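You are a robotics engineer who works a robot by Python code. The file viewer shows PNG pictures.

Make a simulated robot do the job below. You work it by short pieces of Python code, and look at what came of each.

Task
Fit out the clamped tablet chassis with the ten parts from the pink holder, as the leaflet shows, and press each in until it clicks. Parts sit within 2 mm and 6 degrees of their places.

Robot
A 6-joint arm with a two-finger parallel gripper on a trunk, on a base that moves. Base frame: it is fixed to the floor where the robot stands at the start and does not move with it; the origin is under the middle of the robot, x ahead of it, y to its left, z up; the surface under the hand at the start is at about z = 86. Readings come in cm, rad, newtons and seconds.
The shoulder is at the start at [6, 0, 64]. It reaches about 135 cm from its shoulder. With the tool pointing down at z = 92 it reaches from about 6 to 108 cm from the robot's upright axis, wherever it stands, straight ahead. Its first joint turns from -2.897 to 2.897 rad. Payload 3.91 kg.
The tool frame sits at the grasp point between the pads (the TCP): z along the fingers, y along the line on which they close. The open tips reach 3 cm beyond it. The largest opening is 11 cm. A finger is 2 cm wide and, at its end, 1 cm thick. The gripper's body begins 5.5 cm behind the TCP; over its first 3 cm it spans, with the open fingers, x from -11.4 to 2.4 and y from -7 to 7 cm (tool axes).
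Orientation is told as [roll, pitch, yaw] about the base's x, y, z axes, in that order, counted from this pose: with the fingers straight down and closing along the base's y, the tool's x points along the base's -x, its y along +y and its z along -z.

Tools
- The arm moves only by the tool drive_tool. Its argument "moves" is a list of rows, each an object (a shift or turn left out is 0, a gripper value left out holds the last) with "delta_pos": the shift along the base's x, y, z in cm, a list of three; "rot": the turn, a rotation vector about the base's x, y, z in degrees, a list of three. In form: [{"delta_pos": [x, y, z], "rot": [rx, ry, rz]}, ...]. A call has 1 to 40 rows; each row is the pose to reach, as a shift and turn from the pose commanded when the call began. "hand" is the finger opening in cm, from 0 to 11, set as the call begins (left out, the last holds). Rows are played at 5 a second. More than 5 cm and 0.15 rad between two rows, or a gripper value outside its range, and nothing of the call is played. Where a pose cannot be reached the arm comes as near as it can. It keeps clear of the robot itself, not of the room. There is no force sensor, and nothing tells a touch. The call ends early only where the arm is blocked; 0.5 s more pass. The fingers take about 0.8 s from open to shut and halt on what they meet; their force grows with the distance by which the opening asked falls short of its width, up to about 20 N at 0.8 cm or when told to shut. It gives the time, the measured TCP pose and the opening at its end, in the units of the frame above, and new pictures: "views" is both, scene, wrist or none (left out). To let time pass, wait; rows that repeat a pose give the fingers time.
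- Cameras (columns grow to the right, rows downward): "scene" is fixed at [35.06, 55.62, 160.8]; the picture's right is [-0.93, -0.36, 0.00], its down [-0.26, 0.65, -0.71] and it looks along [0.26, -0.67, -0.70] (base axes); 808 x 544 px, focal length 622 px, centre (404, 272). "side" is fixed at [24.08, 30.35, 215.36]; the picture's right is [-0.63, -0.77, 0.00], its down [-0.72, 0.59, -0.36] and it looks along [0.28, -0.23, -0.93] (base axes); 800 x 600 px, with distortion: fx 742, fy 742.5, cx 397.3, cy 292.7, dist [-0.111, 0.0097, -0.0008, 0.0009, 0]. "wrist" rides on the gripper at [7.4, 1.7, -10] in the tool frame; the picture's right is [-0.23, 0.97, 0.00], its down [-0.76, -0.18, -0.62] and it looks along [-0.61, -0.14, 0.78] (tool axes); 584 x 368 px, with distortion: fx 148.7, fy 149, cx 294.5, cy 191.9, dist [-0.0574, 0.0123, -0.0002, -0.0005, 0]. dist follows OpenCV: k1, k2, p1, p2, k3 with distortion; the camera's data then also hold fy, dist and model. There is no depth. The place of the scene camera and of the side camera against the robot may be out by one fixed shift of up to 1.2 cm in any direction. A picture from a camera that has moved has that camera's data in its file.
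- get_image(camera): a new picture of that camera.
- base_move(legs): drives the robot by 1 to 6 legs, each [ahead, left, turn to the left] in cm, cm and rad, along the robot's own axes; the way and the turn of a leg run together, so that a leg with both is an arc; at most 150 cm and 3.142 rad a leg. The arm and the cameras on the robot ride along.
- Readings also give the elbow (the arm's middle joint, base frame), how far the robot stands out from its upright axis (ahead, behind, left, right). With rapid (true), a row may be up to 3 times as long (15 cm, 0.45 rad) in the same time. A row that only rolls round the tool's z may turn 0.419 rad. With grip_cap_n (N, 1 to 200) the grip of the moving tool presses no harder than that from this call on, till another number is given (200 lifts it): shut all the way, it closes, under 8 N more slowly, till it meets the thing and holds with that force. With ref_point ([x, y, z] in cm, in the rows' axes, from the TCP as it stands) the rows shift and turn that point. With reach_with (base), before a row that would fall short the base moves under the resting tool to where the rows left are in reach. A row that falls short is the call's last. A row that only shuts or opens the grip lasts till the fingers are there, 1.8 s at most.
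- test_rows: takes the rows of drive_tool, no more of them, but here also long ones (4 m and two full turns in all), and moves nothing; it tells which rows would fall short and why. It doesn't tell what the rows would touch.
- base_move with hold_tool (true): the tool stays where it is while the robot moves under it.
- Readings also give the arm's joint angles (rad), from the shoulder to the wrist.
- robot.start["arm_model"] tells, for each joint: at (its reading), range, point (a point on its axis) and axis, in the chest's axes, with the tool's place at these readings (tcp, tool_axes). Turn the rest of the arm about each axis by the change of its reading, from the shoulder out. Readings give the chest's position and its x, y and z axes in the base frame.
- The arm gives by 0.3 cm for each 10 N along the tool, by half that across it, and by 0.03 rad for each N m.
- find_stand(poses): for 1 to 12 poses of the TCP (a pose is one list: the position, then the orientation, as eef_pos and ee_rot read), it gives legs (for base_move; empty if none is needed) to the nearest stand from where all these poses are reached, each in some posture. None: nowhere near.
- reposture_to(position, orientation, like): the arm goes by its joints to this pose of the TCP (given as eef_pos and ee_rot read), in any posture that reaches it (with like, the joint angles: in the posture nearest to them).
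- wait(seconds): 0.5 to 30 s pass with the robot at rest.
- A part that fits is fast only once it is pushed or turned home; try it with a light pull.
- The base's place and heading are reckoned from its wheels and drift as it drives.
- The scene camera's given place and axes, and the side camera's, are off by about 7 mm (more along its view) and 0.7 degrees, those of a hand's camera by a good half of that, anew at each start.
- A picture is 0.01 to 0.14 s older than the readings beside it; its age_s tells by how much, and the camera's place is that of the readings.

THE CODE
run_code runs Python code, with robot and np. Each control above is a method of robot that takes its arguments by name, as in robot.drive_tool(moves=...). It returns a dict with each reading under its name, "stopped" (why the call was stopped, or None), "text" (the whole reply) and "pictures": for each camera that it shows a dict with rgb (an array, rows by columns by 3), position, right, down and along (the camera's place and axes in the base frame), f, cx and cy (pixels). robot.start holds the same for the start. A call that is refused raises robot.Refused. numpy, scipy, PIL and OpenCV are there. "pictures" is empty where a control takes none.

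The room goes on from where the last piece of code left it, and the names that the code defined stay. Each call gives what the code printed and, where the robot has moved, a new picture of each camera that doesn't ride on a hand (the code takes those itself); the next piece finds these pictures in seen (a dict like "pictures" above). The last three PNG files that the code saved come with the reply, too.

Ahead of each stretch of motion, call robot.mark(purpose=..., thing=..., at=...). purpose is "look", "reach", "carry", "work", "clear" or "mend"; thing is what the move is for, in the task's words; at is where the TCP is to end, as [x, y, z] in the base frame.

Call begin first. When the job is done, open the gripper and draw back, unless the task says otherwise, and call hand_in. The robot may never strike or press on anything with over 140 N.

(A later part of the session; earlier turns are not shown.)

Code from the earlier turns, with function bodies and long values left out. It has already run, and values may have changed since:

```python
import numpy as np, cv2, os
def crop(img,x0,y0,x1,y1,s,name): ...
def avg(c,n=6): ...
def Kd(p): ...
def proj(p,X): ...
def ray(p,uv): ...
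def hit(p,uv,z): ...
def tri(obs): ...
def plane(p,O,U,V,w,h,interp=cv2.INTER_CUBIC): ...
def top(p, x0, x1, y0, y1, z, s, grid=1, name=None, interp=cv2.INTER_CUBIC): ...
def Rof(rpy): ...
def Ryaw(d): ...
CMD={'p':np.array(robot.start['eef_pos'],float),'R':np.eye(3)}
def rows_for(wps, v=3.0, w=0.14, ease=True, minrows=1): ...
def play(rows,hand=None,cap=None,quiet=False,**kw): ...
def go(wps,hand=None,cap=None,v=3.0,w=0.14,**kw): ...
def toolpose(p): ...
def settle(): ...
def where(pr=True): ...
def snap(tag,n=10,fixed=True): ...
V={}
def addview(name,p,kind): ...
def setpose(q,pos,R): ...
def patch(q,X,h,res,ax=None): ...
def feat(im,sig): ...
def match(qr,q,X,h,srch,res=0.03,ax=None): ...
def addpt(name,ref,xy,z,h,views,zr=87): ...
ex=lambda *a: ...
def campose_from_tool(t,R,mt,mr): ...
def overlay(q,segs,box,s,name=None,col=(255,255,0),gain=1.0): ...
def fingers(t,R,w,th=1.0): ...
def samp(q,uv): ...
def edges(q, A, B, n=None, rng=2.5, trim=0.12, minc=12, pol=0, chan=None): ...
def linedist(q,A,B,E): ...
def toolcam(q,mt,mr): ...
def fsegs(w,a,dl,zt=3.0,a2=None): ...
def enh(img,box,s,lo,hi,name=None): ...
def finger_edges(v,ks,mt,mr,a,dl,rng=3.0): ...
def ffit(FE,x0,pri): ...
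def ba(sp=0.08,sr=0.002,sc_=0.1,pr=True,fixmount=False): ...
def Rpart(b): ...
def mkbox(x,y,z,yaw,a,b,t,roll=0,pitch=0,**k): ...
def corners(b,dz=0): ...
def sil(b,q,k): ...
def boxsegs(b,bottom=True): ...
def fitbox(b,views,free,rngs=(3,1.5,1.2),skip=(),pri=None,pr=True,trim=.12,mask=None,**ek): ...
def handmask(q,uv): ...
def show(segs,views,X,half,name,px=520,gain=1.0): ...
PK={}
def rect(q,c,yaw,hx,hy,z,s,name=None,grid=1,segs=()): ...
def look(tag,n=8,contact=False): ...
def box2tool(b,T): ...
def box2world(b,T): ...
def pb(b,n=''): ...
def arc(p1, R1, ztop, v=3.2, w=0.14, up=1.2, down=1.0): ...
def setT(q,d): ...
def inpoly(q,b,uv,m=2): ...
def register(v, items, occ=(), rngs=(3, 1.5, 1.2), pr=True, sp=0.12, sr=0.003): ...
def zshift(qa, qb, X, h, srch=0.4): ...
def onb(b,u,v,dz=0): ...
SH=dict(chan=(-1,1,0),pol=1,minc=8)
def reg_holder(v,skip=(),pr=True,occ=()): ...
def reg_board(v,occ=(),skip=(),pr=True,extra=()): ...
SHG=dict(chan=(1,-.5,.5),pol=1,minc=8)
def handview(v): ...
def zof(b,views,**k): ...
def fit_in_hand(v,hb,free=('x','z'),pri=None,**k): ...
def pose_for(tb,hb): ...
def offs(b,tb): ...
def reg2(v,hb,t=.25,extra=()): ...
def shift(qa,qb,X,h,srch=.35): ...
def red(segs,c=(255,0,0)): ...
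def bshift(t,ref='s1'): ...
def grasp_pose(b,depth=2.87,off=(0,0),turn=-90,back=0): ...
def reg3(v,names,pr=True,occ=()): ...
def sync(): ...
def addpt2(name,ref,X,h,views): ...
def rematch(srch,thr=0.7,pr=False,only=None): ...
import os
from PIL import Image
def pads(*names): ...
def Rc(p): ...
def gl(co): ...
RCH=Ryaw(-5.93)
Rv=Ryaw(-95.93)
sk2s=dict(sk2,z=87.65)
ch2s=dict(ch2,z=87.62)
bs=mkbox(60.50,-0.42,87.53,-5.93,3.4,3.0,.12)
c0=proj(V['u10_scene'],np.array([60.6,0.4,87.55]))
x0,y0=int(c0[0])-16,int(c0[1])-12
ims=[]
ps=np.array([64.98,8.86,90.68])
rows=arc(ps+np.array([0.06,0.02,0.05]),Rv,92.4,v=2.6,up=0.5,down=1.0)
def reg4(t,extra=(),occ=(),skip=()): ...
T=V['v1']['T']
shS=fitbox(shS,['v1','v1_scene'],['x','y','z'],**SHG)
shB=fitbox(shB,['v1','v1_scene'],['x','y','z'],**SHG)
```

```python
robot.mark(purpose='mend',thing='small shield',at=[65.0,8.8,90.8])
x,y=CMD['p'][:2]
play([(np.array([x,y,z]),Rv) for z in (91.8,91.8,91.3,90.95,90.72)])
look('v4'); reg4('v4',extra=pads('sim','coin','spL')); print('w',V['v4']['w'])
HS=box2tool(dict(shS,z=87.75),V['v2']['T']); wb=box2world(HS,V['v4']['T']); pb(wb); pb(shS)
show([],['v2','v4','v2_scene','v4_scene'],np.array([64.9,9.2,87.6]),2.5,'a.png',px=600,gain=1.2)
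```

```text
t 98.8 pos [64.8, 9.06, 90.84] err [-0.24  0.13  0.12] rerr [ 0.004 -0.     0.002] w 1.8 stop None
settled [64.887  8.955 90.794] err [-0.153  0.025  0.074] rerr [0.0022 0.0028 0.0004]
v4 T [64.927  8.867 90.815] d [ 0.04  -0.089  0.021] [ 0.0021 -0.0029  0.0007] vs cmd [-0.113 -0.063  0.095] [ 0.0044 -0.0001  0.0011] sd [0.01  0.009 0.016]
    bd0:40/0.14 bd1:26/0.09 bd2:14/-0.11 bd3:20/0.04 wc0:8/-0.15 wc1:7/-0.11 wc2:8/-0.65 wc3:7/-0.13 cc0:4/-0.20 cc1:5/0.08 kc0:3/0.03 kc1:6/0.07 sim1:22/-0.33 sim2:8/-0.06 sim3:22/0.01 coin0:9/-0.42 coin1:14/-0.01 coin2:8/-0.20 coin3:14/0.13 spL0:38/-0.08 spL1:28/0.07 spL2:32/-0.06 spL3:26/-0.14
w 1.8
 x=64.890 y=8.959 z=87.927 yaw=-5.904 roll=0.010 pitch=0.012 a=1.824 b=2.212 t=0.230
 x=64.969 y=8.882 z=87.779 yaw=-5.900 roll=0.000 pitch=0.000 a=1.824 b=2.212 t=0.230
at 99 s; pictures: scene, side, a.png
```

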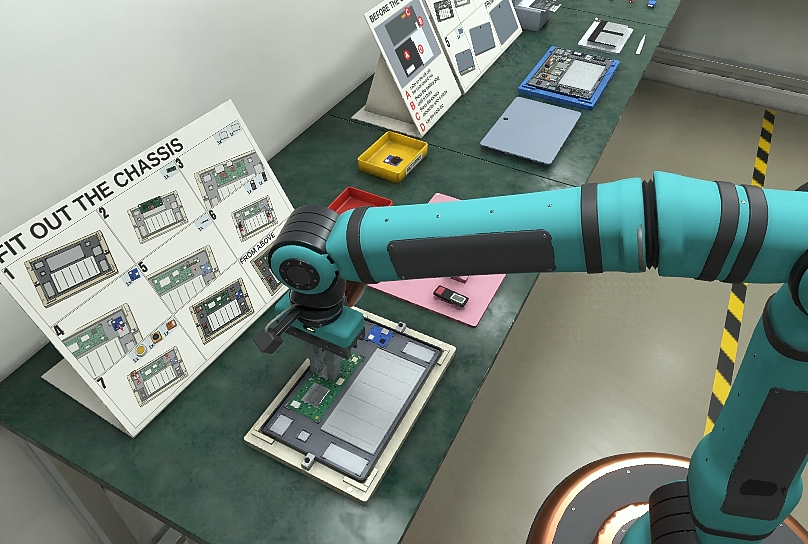

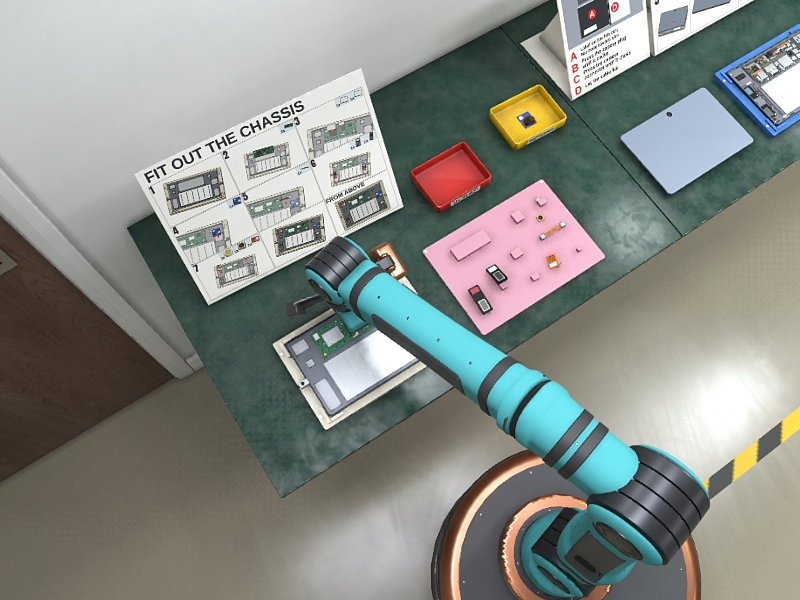

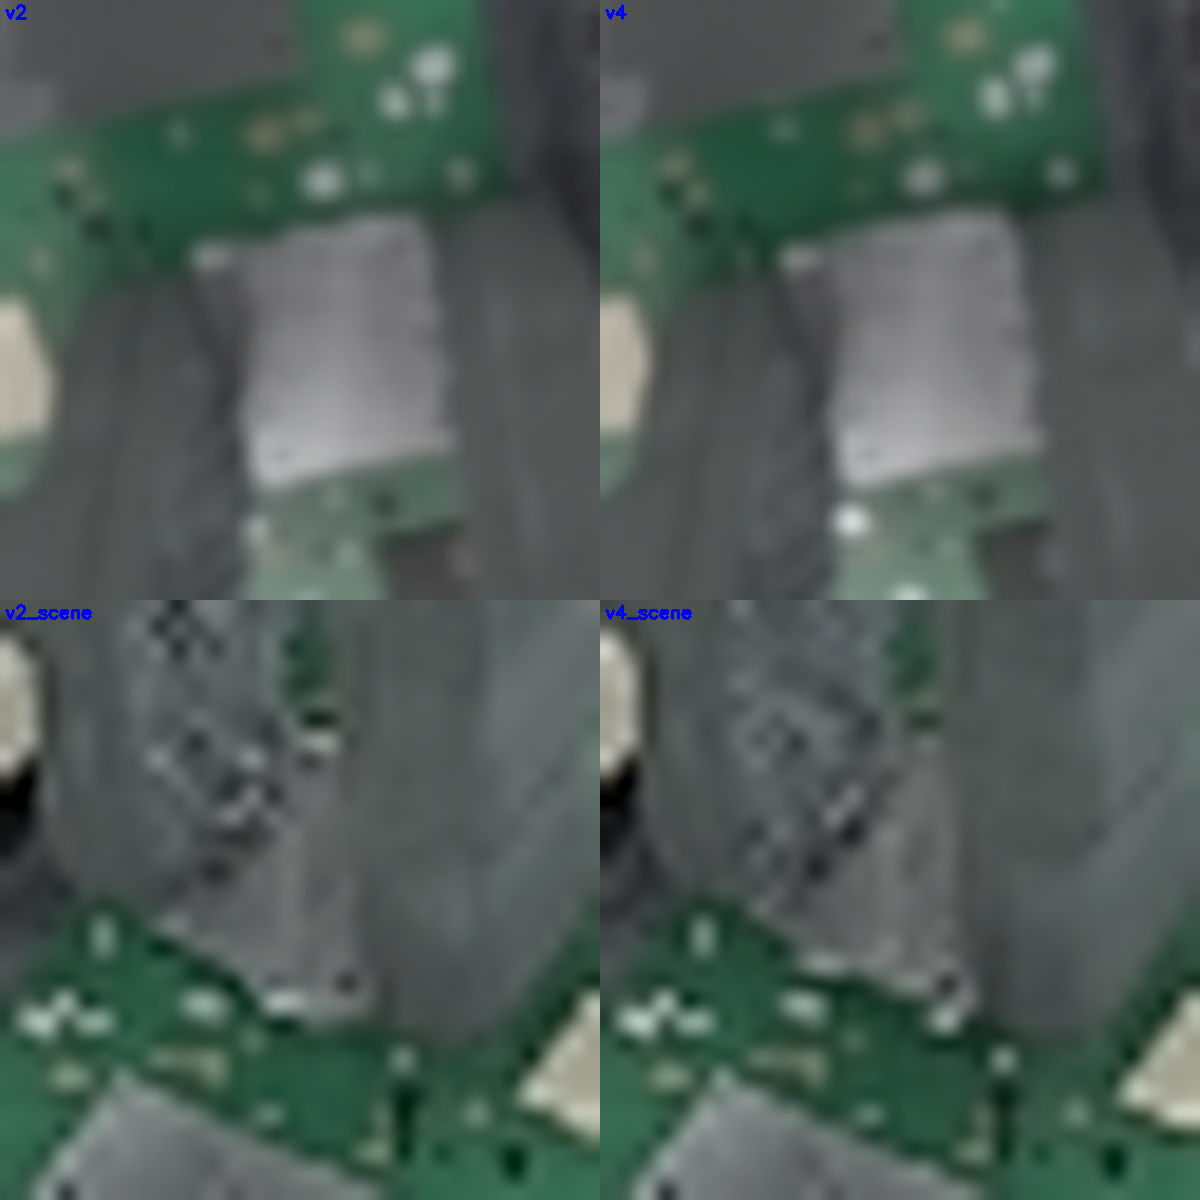

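```python
go([(CMD['p']+np.array([0.08,-0.08,-0.03]),Rv)],v=0.5)
look('v5'); reg4('v5',extra=pads('sim','coin','spL'))
wb=box2world(HS,V['v5']['T']); pb(wb)
if abs(wb['x']-64.97)<0.05 and abs(wb['y']-8.875)<0.05:
    play([(CMD['p'],Rv)],hand=2.3,cap=8)
    look('v6'); reg4('v6',extra=pads('sim','coin','spL'))
    s6=fitbox(shS,['v6','v6_scene'],['x','y','z'],**SHG)
    show(red(boxsegs(shS,False)),['v1','v6','v1_scene','v6_scene'],np.array([64.9,9.0,87.6]),2.2,'a.png',px=600,gain=1.2)
```

```text
t 99.3 pos [64.95, 9.0, 90.99] err [-0.17  0.15  0.3 ] rerr [ 0.004 -0.     0.002] w 1.8 stop None
settled [65.013  8.837 90.828] err [-0.107 -0.013  0.138] rerr [0.0034 0.0034 0.0007]
v5 T [65.028  8.802 90.785] d [ 0.015 -0.035 -0.043] [ 0.0011 -0.0032  0.0007] vs cmd [-0.092 -0.048  0.095] [0.0045 0.0001 0.0014] sd [0.01  0.009 0.014]
    bd0:40/0.16 bd1:26/0.10 bd2:14/-0.17 bd3:21/0.08 wc0:8/-0.23 wc1:7/-0.32 wc2:8/-0.50 wc3:7/-0.29 cc0:4/-0.22 cc1:5/0.09 kc0:4/0.01 kc1:6/0.00 kc2:3/0.03 sim1:20/-0.26 sim2:8/-0.05 sim3:21/0.03 coin0:9/-0.44 coin1:14/-0.03 coin2:8/-0.21 coin3:14/-0.02 spL0:39/-0.04 spL1:28/0.07 spL2:33/-0.05 spL3:26/-0.12
 x=64.990 y=8.894 z=87.896 yaw=-5.888 roll=0.014 pitch=0.026 a=1.824 b=2.212 t=0.230
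t 100.0 pos [65.07, 8.98, 90.91] err [-0.05  0.13  0.22] rerr [0.004 0.002 0.002] w 2.45 stop None
settled [65.106  8.809 90.789] err [-0.014 -0.041  0.099] rerr [0.0017 0.0034 0.001 ]
v6 T [65.134  8.791 90.768] d [ 0.028 -0.018 -0.021] [ 0.0028 -0.0014  0.0004] vs cmd [ 0.014 -0.059  0.078] [0.0045 0.002  0.0014] sd [0.01  0.009 0.015]
    bd0:40/0.18 bd1:26/0.11 bd2:20/-0.38 bd3:21/0.03 wc0:8/-0.24 wc1:7/-0.39 wc2:8/-0.58 wc3:7/-0.29 cc0:4/-0.27 cc1:5/0.16 kc0:8/0.01 kc1:6/-0.02 kc2:6/0.11 sim1:23/-0.27 sim2:8/-0.13 sim3:20/0.05 coin0:9/-0.42 coin1:14/-0.03 coin2:8/-0.21 coin3:14/-0.01 spL0:38/-0.09 spL1:28/0.03 spL2:32/-0.08 spL3:26/-0.12
x=64.969±0.010 y=8.828±0.021 z=87.885±0.038
    v60:12/-0.17 v61:12/-0.05 v62:11/-0.50 v63:13/-0.17 v6_scene0:7/-0.43 v6_scene1:2/-0.42 v6_scene2:2/-0.65 v6_scene3:8/0.09
at 100 s; pictures: scene, side, a.png
```

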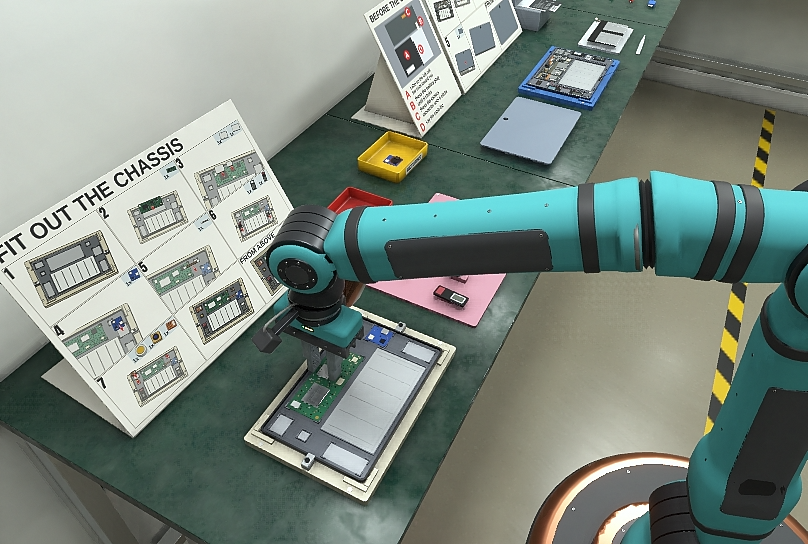

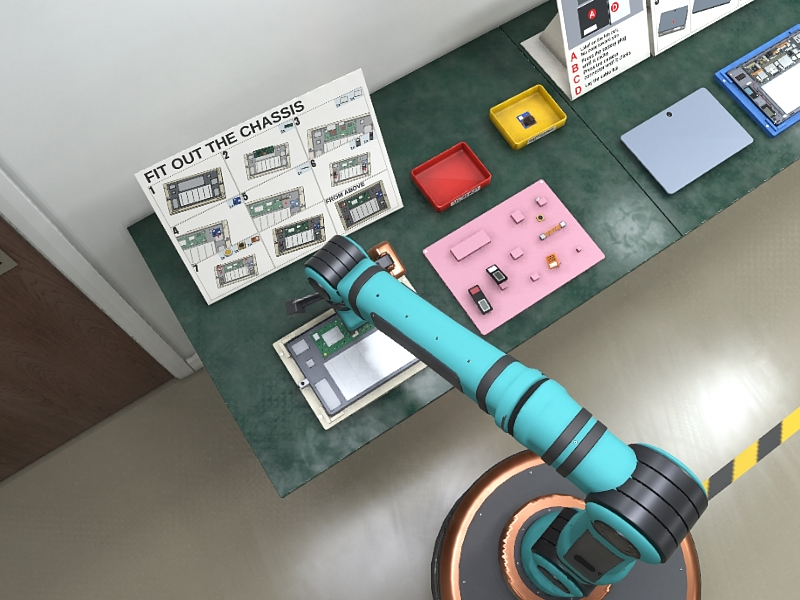

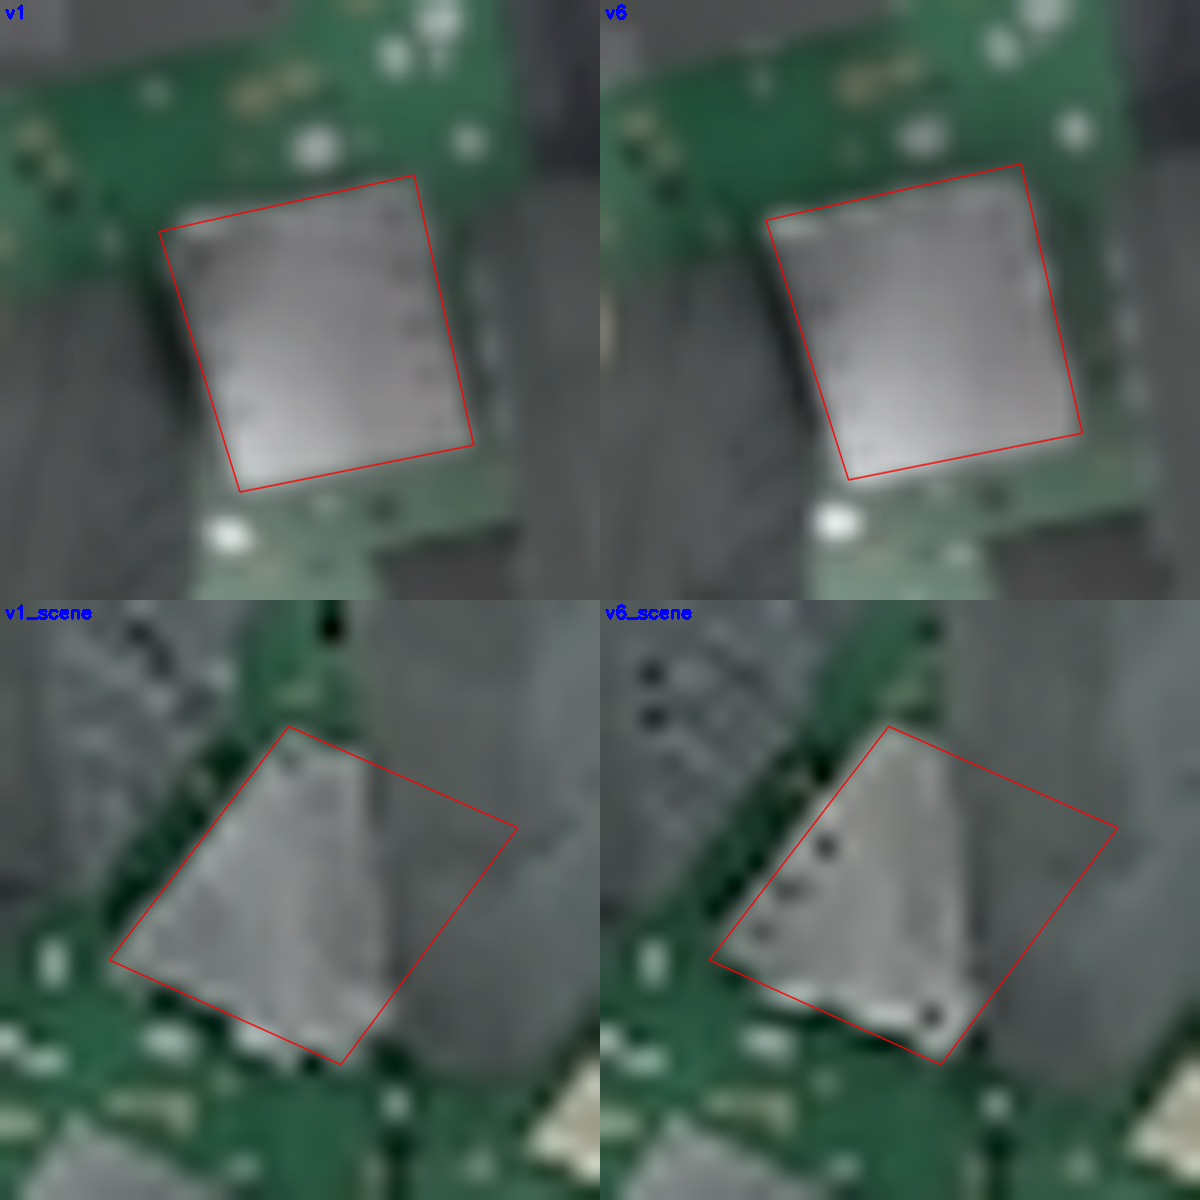

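```python
robot.mark(purpose='work',thing='small shield',at=[64.97,8.86,90.82])
x,y=65.04,8.91
play([(np.array([CMD['p'][0]-0.03,CMD['p'][1],91.1]),Rv),(np.array([x,y,91.45]),Rv)])
play([(np.array([x,y,z]),Rv) for z in (91.4,91.2,90.95,90.7,90.45,90.25)],hand=0,cap=200)
look('v7',contact=True); reg4('v7',extra=pads('sim','coin','spL'))
play([(np.array([x,y,z]),Rv) for z in (91.0,91.4)])
look('v8'); reg4('v8',extra=pads('sim','coin','spL'))
show(red(boxsegs(shS,False)),['v6_scene','v7_scene','v8_scene','v8'],np.array([64.9,9.0,87.6]),2.2,'a.png',px=600,gain=1.2)
```

```text
t 101.0 pos [64.9, 9.13, 91.57] err [-0.14  0.22  0.12] rerr [0.002 0.004 0.002] w 2.33 stop None
t 102.7 pos [64.85, 9.02, 90.85] err [-0.19  0.11  0.6 ] rerr [ 0.003 -0.004  0.001] w 0.01 stop None
settled [64.949  8.731 90.902] err [-0.091 -0.179  0.652] rerr [ 0.0023 -0.0021  0.0023]
v7 T [64.968  8.747 90.847] d [ 0.019  0.017 -0.055] [ 0.0024 -0.0033 -0.0016] vs cmd [-0.072 -0.163  0.597] [ 0.0047 -0.0054  0.0006] sd [0.01  0.009 0.021]
    bd0:40/0.10 bd1:33/0.13 bd3:27/-0.05 wc0:8/-0.10 wc1:7/-0.27 wc2:8/-0.46 wc3:7/-0.15 cc0:4/-0.17 cc1:5/0.16 cc2:3/-0.06 cc3:5/0.02 sim1:22/-0.32 sim2:8/-0.07 sim3:20/0.00 coin0:9/-0.37 coin1:14/-0.03 coin2:8/-0.22 coin3:14/0.06 spL0:39/-0.08 spL1:28/0.08 spL2:33/-0.03 spL3:27/-0.13
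t 103.4 pos [64.84, 9.05, 91.69] err [-0.2   0.14  0.29] rerr [-0.001  0.004  0.002] w 0.01 stop None
settled [64.819  8.852 91.545] err [-0.221 -0.058  0.145] rerr [-0.      0.0046  0.0005]
v8 T [64.929  8.767 91.539] d [ 0.11  -0.085 -0.006] [ 0.0016 -0.0024  0.0002] vs cmd [-0.111 -0.143  0.139] [0.0016 0.0022 0.0006] sd [0.011 0.011 0.022]
    bd0:40/0.15 bd1:33/0.04 bd3:28/0.03 wc0:8/-0.15 wc1:7/-0.07 wc2:8/-0.29 wc3:7/-0.21 cc0:3/-0.14 cc1:5/0.14 cc2:3/0.00 cc3:5/0.23 sim1:21/-0.27 sim2:8/-0.04 sim3:22/0.02 coin0:8/-0.43 coin1:13/0.01 coin2:8/-0.22 coin3:13/0.10 spL0:36/-0.03 spL1:25/0.04 spL2:31/-0.08 spL3:24/-0.12
at 103 s; pictures: scene, side, a.png
```

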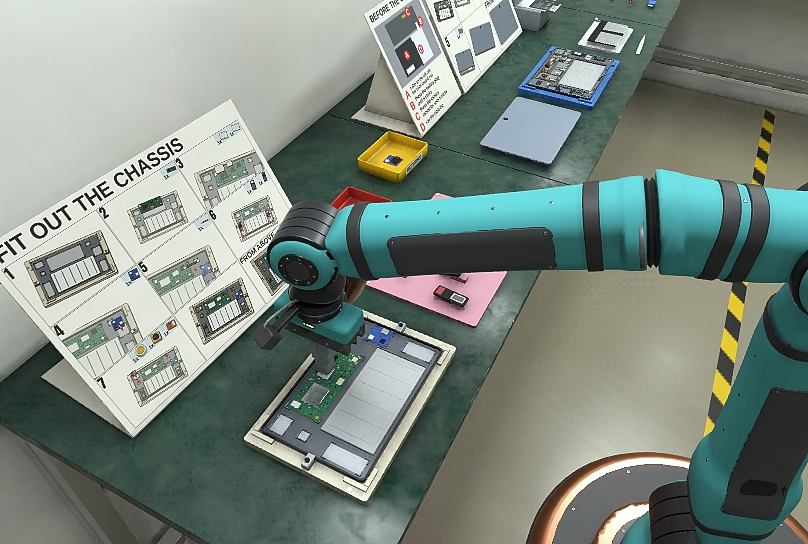

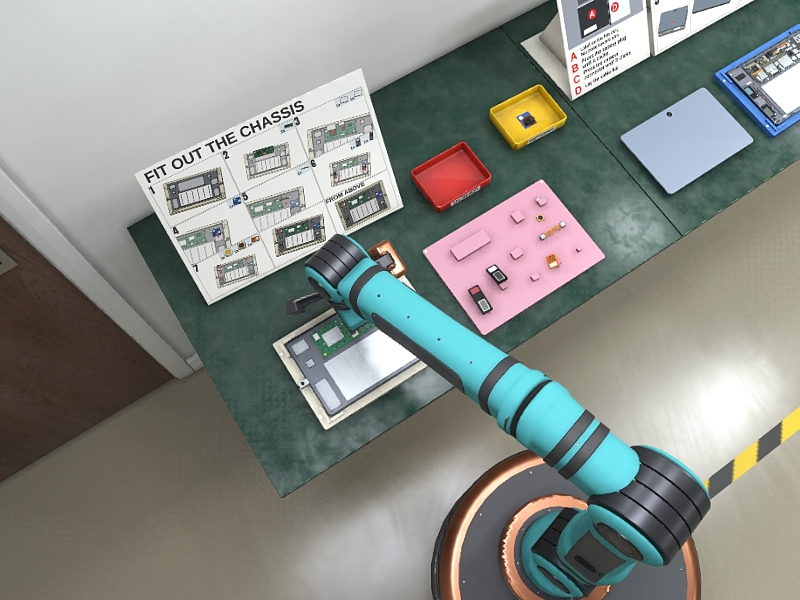

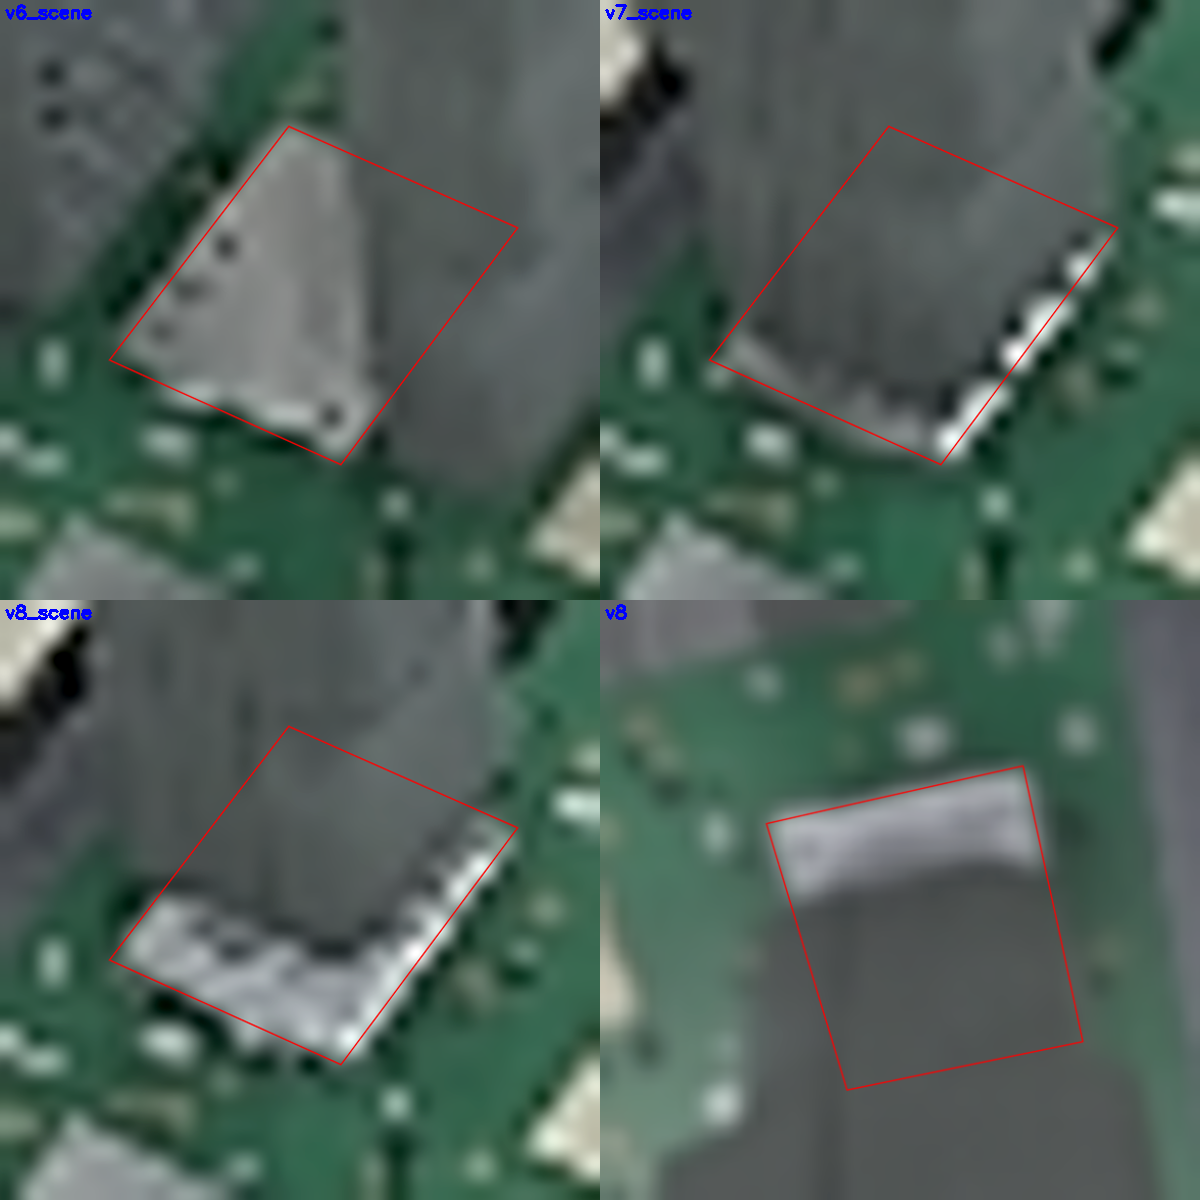

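```python
play([(np.array([65.06,8.95,z]),Rv) for z in (91.4,91.1,90.8,90.58)],hand=2.3,cap=200)
look('v9'); reg4('v9',extra=pads('sim','coin','spL'))
s9=fitbox(shS,['v9','v9_scene'],['x','y','z'],**SHG)
T=V['v9']['T']; tip=T[0]+T[1]@np.array([0,0,-3.0]); print(RCH.T@(tip-np.array([s9['x'],s9['y'],0])))
show(red(boxsegs(shS,False)),['v1','v9','v1_scene','v9_scene'],np.array([64.9,9.0,87.6]),2.2,'a.png',px=600,gain=1.2)
```

```text
t 104.8 pos [65.05, 9.11, 90.78] err [-0.01  0.16  0.2 ] rerr [-0.002  0.006  0.002] w 2.31 stop None
settled [65.067  8.903 90.737] err [ 0.007 -0.047  0.157] rerr [-0.002   0.0075  0.0001]
v9 T [65.119  8.906 90.69 ] d [ 0.052  0.003 -0.047] [ 0.002  -0.0035  0.0007] vs cmd [ 0.059 -0.044  0.11 ] [0.     0.004  0.0008] sd [0.009 0.009 0.014]
    bd0:40/0.12 bd1:26/0.17 bd2:21/-0.23 bd3:20/0.05 wc0:9/-0.19 wc1:7/-0.20 wc2:8/-0.57 wc3:7/-0.23 cc0:4/-0.17 cc1:5/0.13 kc0:7/0.04 kc1:6/0.04 kc2:6/0.15 sim1:20/-0.27 sim2:8/-0.05 sim3:20/0.07 coin0:9/-0.46 coin1:14/-0.08 coin2:8/-0.19 coin3:14/-0.00 spL0:38/-0.06 spL1:28/0.09 spL2:32/-0.07 spL3:26/-0.12
x=64.961±0.011 y=8.858±0.028 z=87.756±0.044
    v90:8/-0.88 v91:4/-0.04 v92:11/-0.09 v93:13/-0.08 v9_scene0:7/-0.67 v9_scene2:2/-0.38 v9_scene3:8/0.14
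[1.40503713e-01 6.26117052e-02 8.76902485e+01]
at 105 s; pictures: scene, side, a.png
```

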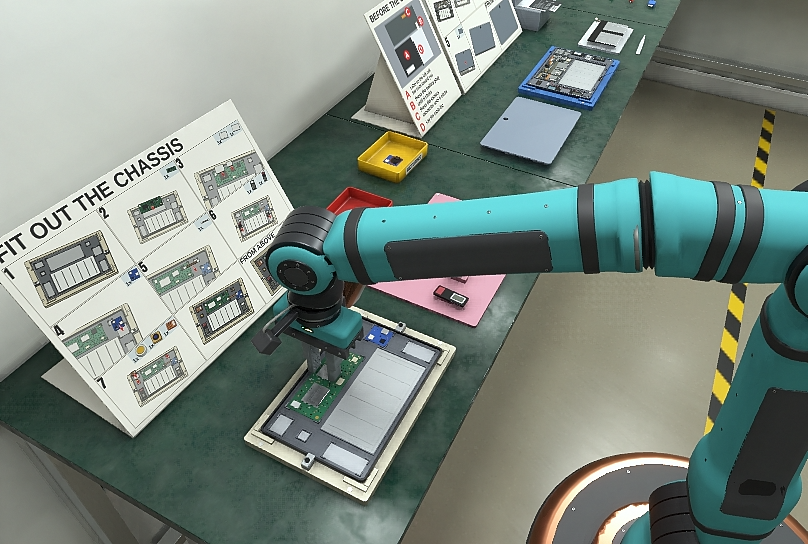

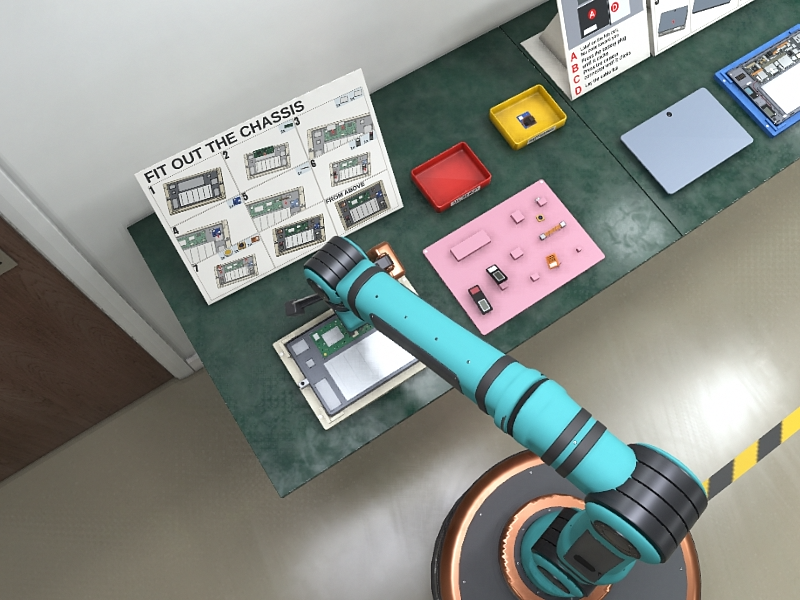

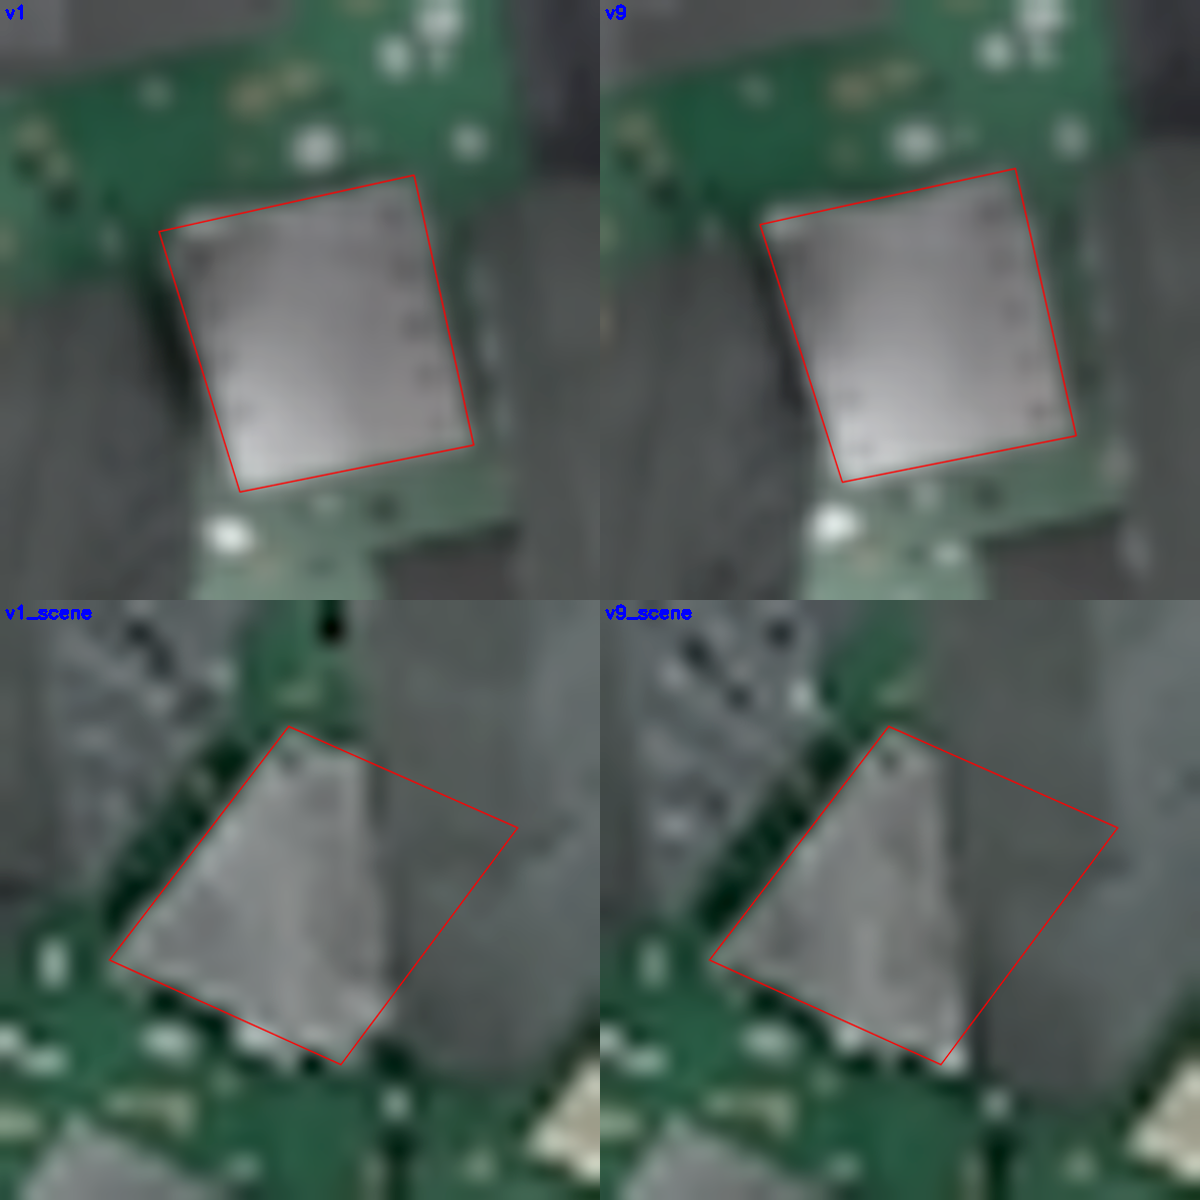

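```python
go([(CMD['p']+np.array([-0.12,-0.03,0.0]),Rv)],v=0.5)
play([(CMD['p'],Rv)],hand=1.35,cap=1)
look('v10',contact=True); reg4('v10',extra=pads('sim','coin','spL')); print('w',V['v10']['w'])
play([(CMD['p']+np.array([0,0,z]),Rv) for z in (0.15,0.3,0.5,0.8)])
look('v11'); reg4('v11',extra=pads('sim','coin','spL')); print('w',V['v11']['w'])
for t in ['v10','v11']: print(t,bshift(t))
show(red(boxsegs(shS,False)),['v10','v11','v10_scene','v11_scene'],np.array([64.9,9.0,87.6]),2.2,'a.png',px=600,gain=1.2)
```

```text
t 105.4 pos [64.79, 8.93, 90.68] err [-0.15  0.01  0.1 ] rerr [-0.002  0.006  0.002] w 2.31 stop None
t 106.1 pos [64.76, 8.98, 90.65] err [-0.18  0.06  0.07] rerr [ 0.004 -0.004  0.001] w 1.78 stop None
settled [64.865  8.974 90.738] err [-0.075  0.054  0.158] rerr [ 0.0027 -0.002  -0.0011]
v10 T [64.884  8.878 90.667] d [ 0.019 -0.096 -0.071] [ 0.0005 -0.0031  0.0015] vs cmd [-0.056 -0.042  0.087] [ 0.0032 -0.0052  0.0005] sd [0.009 0.009 0.016]
    bd0:40/0.08 bd1:26/0.11 bd2:15/-0.18 bd3:20/0.14 wc0:9/-0.17 wc1:7/-0.10 wc2:8/-0.52 wc3:7/-0.22 cc0:4/-0.22 cc1:5/0.14 kc0:3/-0.02 kc1:6/0.08 sim1:20/-0.28 sim2:9/-0.04 sim3:21/0.08 coin0:9/-0.35 coin1:14/-0.02 coin2:8/-0.18 coin3:14/0.07 spL0:39/-0.05 spL1:29/0.05 spL2:33/-0.07 spL3:27/-0.14
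w 1.78
t 107.3 pos [64.84, 9.05, 91.5] err [-0.1   0.13  0.12] rerr [ 0.002 -0.002  0.001] w 1.78 stop None
settled [64.843  8.98  91.547] err [-0.097  0.06   0.167] rerr [ 0.0018 -0.0016  0.0007]
v11 T [64.875  8.84  91.503] d [ 0.031 -0.14  -0.043] [-0.0001 -0.0025 -0.0001] vs cmd [-0.065 -0.08   0.123] [ 0.0016 -0.004   0.0006] sd [0.011 0.01  0.018]
    bd0:40/0.07 bd1:28/0.12 bd2:13/-0.04 bd3:22/0.14 wc0:8/-0.10 wc1:7/-0.11 wc2:8/-0.17 wc3:7/-0.13 cc0:3/-0.39 cc1:5/0.12 kc0:3/0.29 kc1:6/0.03 sim1:18/-0.13 sim2:8/-0.07 sim3:22/0.11 coin0:8/-0.37 coin1:13/-0.02 coin2:8/-0.29 coin3:13/0.05 spL0:37/-0.05 spL1:25/0.05 spL2:31/-0.05 spL3:24/-0.12
w 1.78
v10   0.011  0.002 (0.98)| 0.008  0.000 (0.98)|-0.029  0.019 (0.97)|-0.008 -0.004 (0.95)
v10 None
v11   0.011  0.001 (0.98)| 0.008 -0.004 (0.98)|-0.025  0.004 (0.98)|-0.006 -0.001 (0.94)
v11 None
at 107 s; pictures: scene, side, a.png
```

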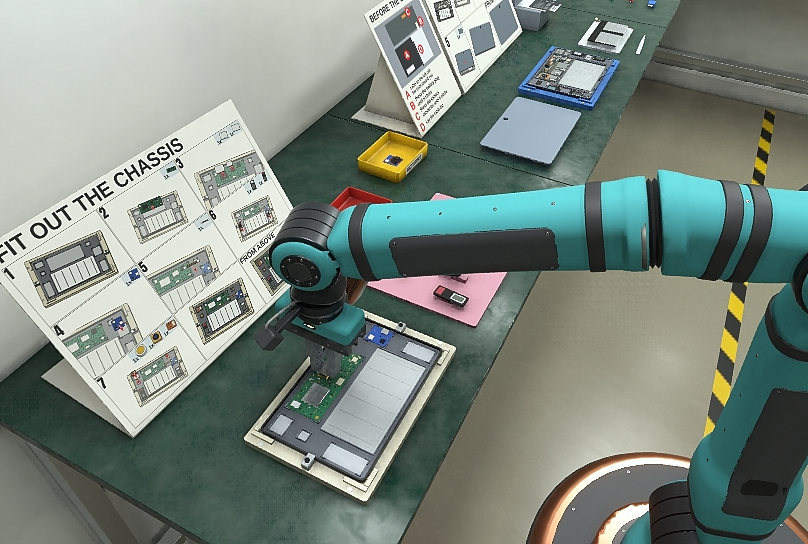

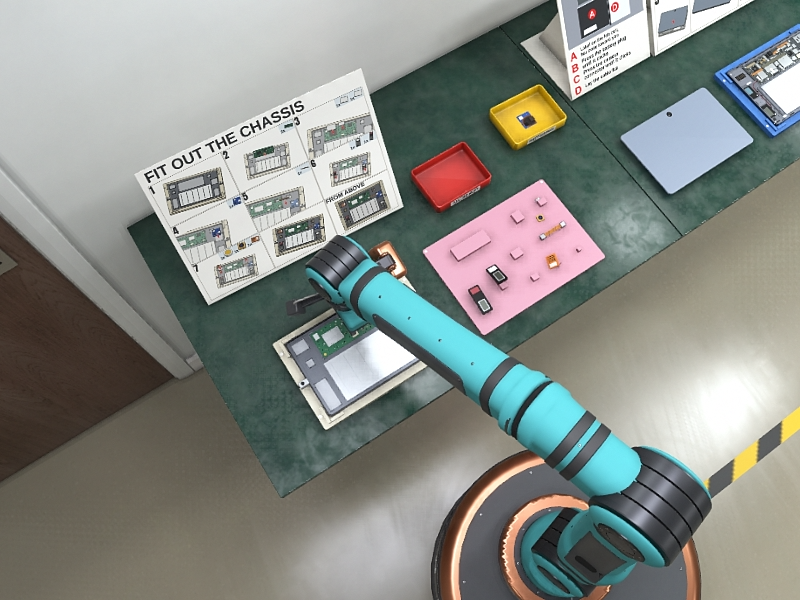

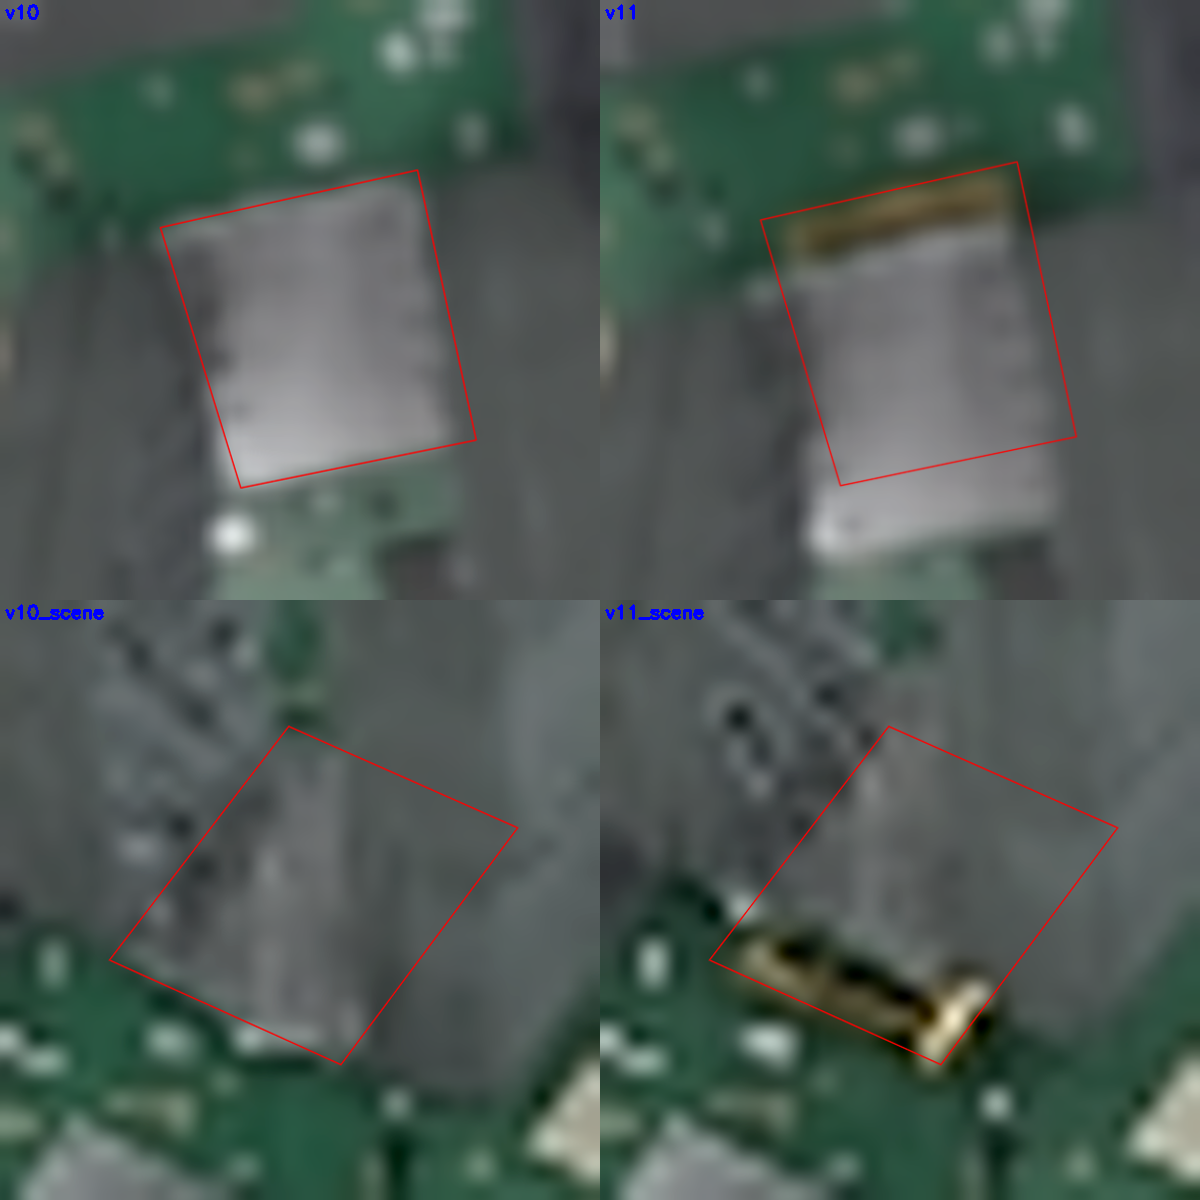

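```python
for t in [k for k in V if (k[0] in 'bstv') and '_' not in k and k not in('scene','side','start')]:
    q=V[t]
    cm=q['cmd']; cp=cm[0] if isinstance(cm,(tuple,list)) else cm['p']
    T=q['T']
    print(t.ljust(4),'cmd',np.round(cp,2),'T',np.round(T[0],3),'d',np.round(T[0]-cp,2),'w',q['w'],'c' if q.get('contact') else '')
print(open('printed.txt').read()[-300:])
print(os.listdir('pics')[:10],len(os.listdir('pics')))
```

```text
b1   cmd [ 62.35 -18.69  90.2 ] T [ 62.347 -18.651  90.326] d [-0.    0.04  0.13] w 6.4 
b2   cmd [ 62.35 -18.7   89.92] T [ 62.328 -18.639  90.104] d [-0.02  0.06  0.18] w 5.17 
b3   cmd [64.25 10.27 91.8 ] T [64.253 10.224 91.734] d [ 0.   -0.05 -0.07] w 5.15 
b4   cmd [64.26 10.35 90.55] T [64.195 10.33  90.753] d [-0.07 -0.02  0.2 ] w 5.15 
b5   cmd [64.28 10.34 90.3 ] T [64.192 10.32  90.743] d [-0.09 -0.02  0.44] w 5.15 c
b6   cmd [64.26 10.33 90.78] T [64.301 10.341 90.785] d [0.04 0.01 0.  ] w 5.15 c
b6b  cmd [64.19 10.29 90.74] T [64.232 10.326 90.788] d [0.04 0.04 0.05] w 5.15 c
b7   cmd [64.19 10.29 90.74] T [64.228 10.298 90.782] d [0.04 0.01 0.04] w 5.76 c
b80  cmd [64.28 10.95 90.25] T [64.175 10.963 90.606] d [-0.11  0.01  0.36] w 3.36 c
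b81  cmd [64.28 10.95 89.85] T [64.167 10.909 90.687] d [-0.11 -0.04  0.84] w 3.36 c
b9   cmd [63.8  9.5 93.5] T [63.649  9.501 93.605] d [-0.15  0.    0.11] w 3.37 
s1   cmd [ 55.85 -24.49  91.3 ] T [ 55.852 -24.609  91.404] d [ 0.   -0.12  0.1 ] w 3.58 
s2   cmd [ 55.86 -24.44  90.  ] T [ 55.947 -24.549  90.143] d [ 0.09 -0.11  0.14] w 3.58 
s3   cmd [ 55.86 -24.44  90.  ] T [ 55.978 -24.508  90.183] d [ 0.12 -0.07  0.18] w 2.55 
s4   cmd [64.49 12.99 91.35] T [64.506 12.993 91.362] d [0.01 0.   0.01] w 2.55 
s5   cmd [64.49 12.99 90.7 ] T [64.406 13.029 90.722] d [-0.09  0.04  0.02] w 2.55 
s6   cmd [64.59 12.96 90.45] T [64.524 12.992 90.552] d [-0.07  0.03  0.1 ] w 2.55 c
s7   cmd [64.59 12.96 89.95] T [64.521 13.007 90.545] d [-0.07  0.05  0.59] w 2.53 c
s8   cmd [64.53 12.96 91.3 ] T [64.471 12.93  91.42 ] d [-0.06 -0.03  0.12] w 2.6 
s9   cmd [64.57 12.97 90.52] T [64.566 13.026 90.572] d [-0.01  0.06  0.05] w 2.59 c
s10  cmd [64.57 12.97 90.52] T [64.532 12.957 90.575] d [-0.04 -0.01  0.05] w 3.08 c
s11  cmd [64.55 12.97 90.1 ] T [64.551 13.029 90.799] d [-0.    0.06  0.7 ] w 0.91 c
s12  cmd [64.55 12.96 90.53] T [64.487 12.932 90.602] d [-0.07 -0.03  0.07] w 3.04 c
s13  cmd [64.52 12.96 91.43] T [64.553 13.041 91.535] d [0.03 0.08 0.11] w 2.58 
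s14  cmd [64.53 12.89 90.8 ] T [64.521 12.906 90.87 ] d [-0.01  0.02  0.07] w 2.57 
s15  cmd [64.51 12.92 90.  ] T [64.492 12.92  90.555] d [-0.02 -0.    0.56] w 2.57 c
s16  cmd [64.51 12.92 90.5 ] T [64.457 12.857 90.624] d [-0.05 -0.07  0.12] w 2.94 c
s17  cmd [64.46 12.86 91.3 ] T [64.451 12.926 91.403] d [-0.01  0.06  0.1 ] w 2.17 
t1   cmd [ 50.02 -23.65  90.1 ] T [ 50.081 -23.705  90.331] d [ 0.06 -0.06  0.23] w 2.79 
t2   cmd [ 49.98 -23.65  89.96] T [ 49.991 -23.655  90.199] d [ 0.01 -0.01  0.24] w 1.78 
t3   cmd [65.02  8.93 90.89] T [65.021  8.865 90.839] d [ 0.01 -0.07 -0.05] w 1.78 
t4   cmd [65.    9.   89.94] T [64.992  8.927 90.577] d [-0.   -0.07  0.63] w 1.78 c
t5   cmd [65.   9.  90.5] T [64.981  9.025 90.588] d [-0.01  0.02  0.09] w 2.17 c
t6   cmd [64.96  8.96 91.35] T [65.043  9.027 91.366] d [0.09 0.07 0.02] w 1.79 
t7   cmd [64.98  9.   90.85] T [65.03   8.996 90.878] d [0.05 0.   0.03] w 1.76 
t8   cmd [64.96  9.02 89.8 ] T [64.999  9.02  90.589] d [0.04 0.   0.79] w 1.76 c
t9   cmd [64.93  8.98 90.64] T [64.896  8.968 90.666] d [-0.03 -0.01  0.03] w 2.16 c
t10  cmd [64.99  8.98 90.62] T [65.004  8.969 90.645] d [ 0.01 -0.01  0.02] w 1.78 c
t11  cmd [64.95  8.96 91.42] T [65.005  8.96  91.415] d [ 0.05  0.   -0.01] w 1.79 
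t12  cmd [64.94  8.96 90.78] T [64.998  8.942 90.75 ] d [ 0.06 -0.02 -0.03] w 1.79 
t13  cmd [64.94  8.96 90.78] T [65.028  8.924 90.694] d [ 0.09 -0.04 -0.09] w 2.3 
t14  cmd [64.36 11.13 90.  ] T [64.324 10.973 90.607] d [-0.04 -0.16  0.61] w 3.78 c
t15  cmd [64.06 10.13 92.6 ] T [64.074 10.103 92.531] d [ 0.01 -0.03 -0.07] w 3.78 
v1   cmd [65.04  8.88 90.73] T [64.986  8.769 90.846] d [-0.05 -0.11  0.12] w 2.33 
v2   cmd [65.04  8.93 90.54] T [65.005  8.79  90.638] d [-0.03 -0.14  0.1 ] w 1.8 c
v3   cmd [65.04  8.93 91.34] T [64.993  8.756 91.351] d [-0.05 -0.17  0.01] w 1.8 
v4   cmd [65.04  8.93 90.72] T [64.927  8.867 90.815] d [-0.11 -0.06  0.1 ] w 1.8 
v5   cmd [65.12  8.85 90.69] T [65.028  8.802 90.785] d [-0.09 -0.05  0.09] w 1.8 
v6   cmd [65.12  8.85 90.69] T [65.134  8.791 90.768] d [ 0.01 -0.06  0.08] w 2.45 
v7   cmd [65.04  8.91 90.25] T [64.968  8.747 90.847] d [-0.07 -0.16  0.6 ] w 0.01 c
v8   cmd [65.04  8.91 91.4 ] T [64.929  8.767 91.539] d [-0.11 -0.14  0.14] w 0.01 
v9   cmd [65.06  8.95 90.58] T [65.119  8.906 90.69 ] d [ 0.06 -0.04  0.11] w 2.31 
v10  cmd [64.94  8.92 90.58] T [64.884  8.878 90.667] d [-0.06 -0.04  0.09] w 1.78 c
v11  cmd [64.94  8.92 91.38] T [64.875  8.84  91.503] d [-0.07 -0.08  0.12] w 1.78 

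['024_wrist.json', '1321_wrist.png', '485_wrist.png', '645_scene.json', '516_wrist.png', '220_scene.json', '1219_wrist.json', '001_scene.png', '103_wrist.json', '576_scene.json'] 2600
at 107 s; pictures: none, as the robot has not moved
```

```python
robot.mark(purpose='mend',thing='small shield',at=[64.97,8.88,90.8])
x,y=65.06,8.94
play([(np.array([65.0,8.93,91.8]),Rv)]+[(np.array([x,y,z]),Rv) for z in (91.75,91.3,90.95,90.73)])
look('v12'); reg4('v12',extra=pads('sim','coin','spL')); print('w',V['v12']['w'])
HS=box2tool(dict(shS,x=64.965,y=8.87,z=87.76),V['v10']['T']); pb(HS); HS['y']=0.0
wb=box2world(HS,V['v12']['T']); pb(wb)
f=fitbox(wb,['v12'],['x','y'],skip=(1,3),**SHG)
show(red(boxsegs(wb,False)),['v5','v12','v5_scene','v12_scene'],np.array([64.9,9.2,87.6]),2.5,'a.png',px=600,gain=1.2)
```

```text
t 108.6 pos [65.07, 9.11, 90.94] err [0.01 0.17 0.21] rerr [ 0.002 -0.002  0.001] w 1.78 stop None
settled [65.028  8.908 90.936] err [-0.032 -0.032  0.206] rerr [ 0.0008 -0.0002  0.0018]
v12 T [65.039  8.866 90.873] d [ 0.011 -0.042 -0.064] [ 0.0023 -0.0028 -0.0013] vs cmd [-0.021 -0.074  0.143] [ 0.0031 -0.0031  0.0005] sd [0.01  0.009 0.014]
    bd0:40/0.09 bd1:26/0.13 bd2:14/-0.10 bd3:21/0.07 wc0:8/-0.14 wc1:7/-0.29 wc2:8/-0.59 wc3:7/-0.24 cc0:4/-0.18 cc1:5/0.14 kc0:4/0.03 kc1:6/0.03 kc2:3/0.04 sim1:23/-0.24 sim2:8/-0.06 sim3:22/0.02 coin0:9/-0.47 coin1:14/0.00 coin2:8/-0.21 coin3:14/0.01 spL0:38/-0.06 spL1:28/0.07 spL2:32/-0.05 spL3:26/-0.15
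w 1.78
 x=0.010 y=0.067 z=-2.907 yaw=90.004 roll=-0.213 pitch=0.275 a=1.824 b=2.212 t=0.230
 x=65.047 y=8.864 z=87.965 yaw=-5.896 roll=-0.020 pitch=0.119 a=1.824 b=2.212 t=0.230
x=65.333±0.018 y=8.780±0.010
    v120:11/-0.05 v121:9/-0.06 v122:8/-0.14
at 109 s; pictures: scene, side, a.png
```

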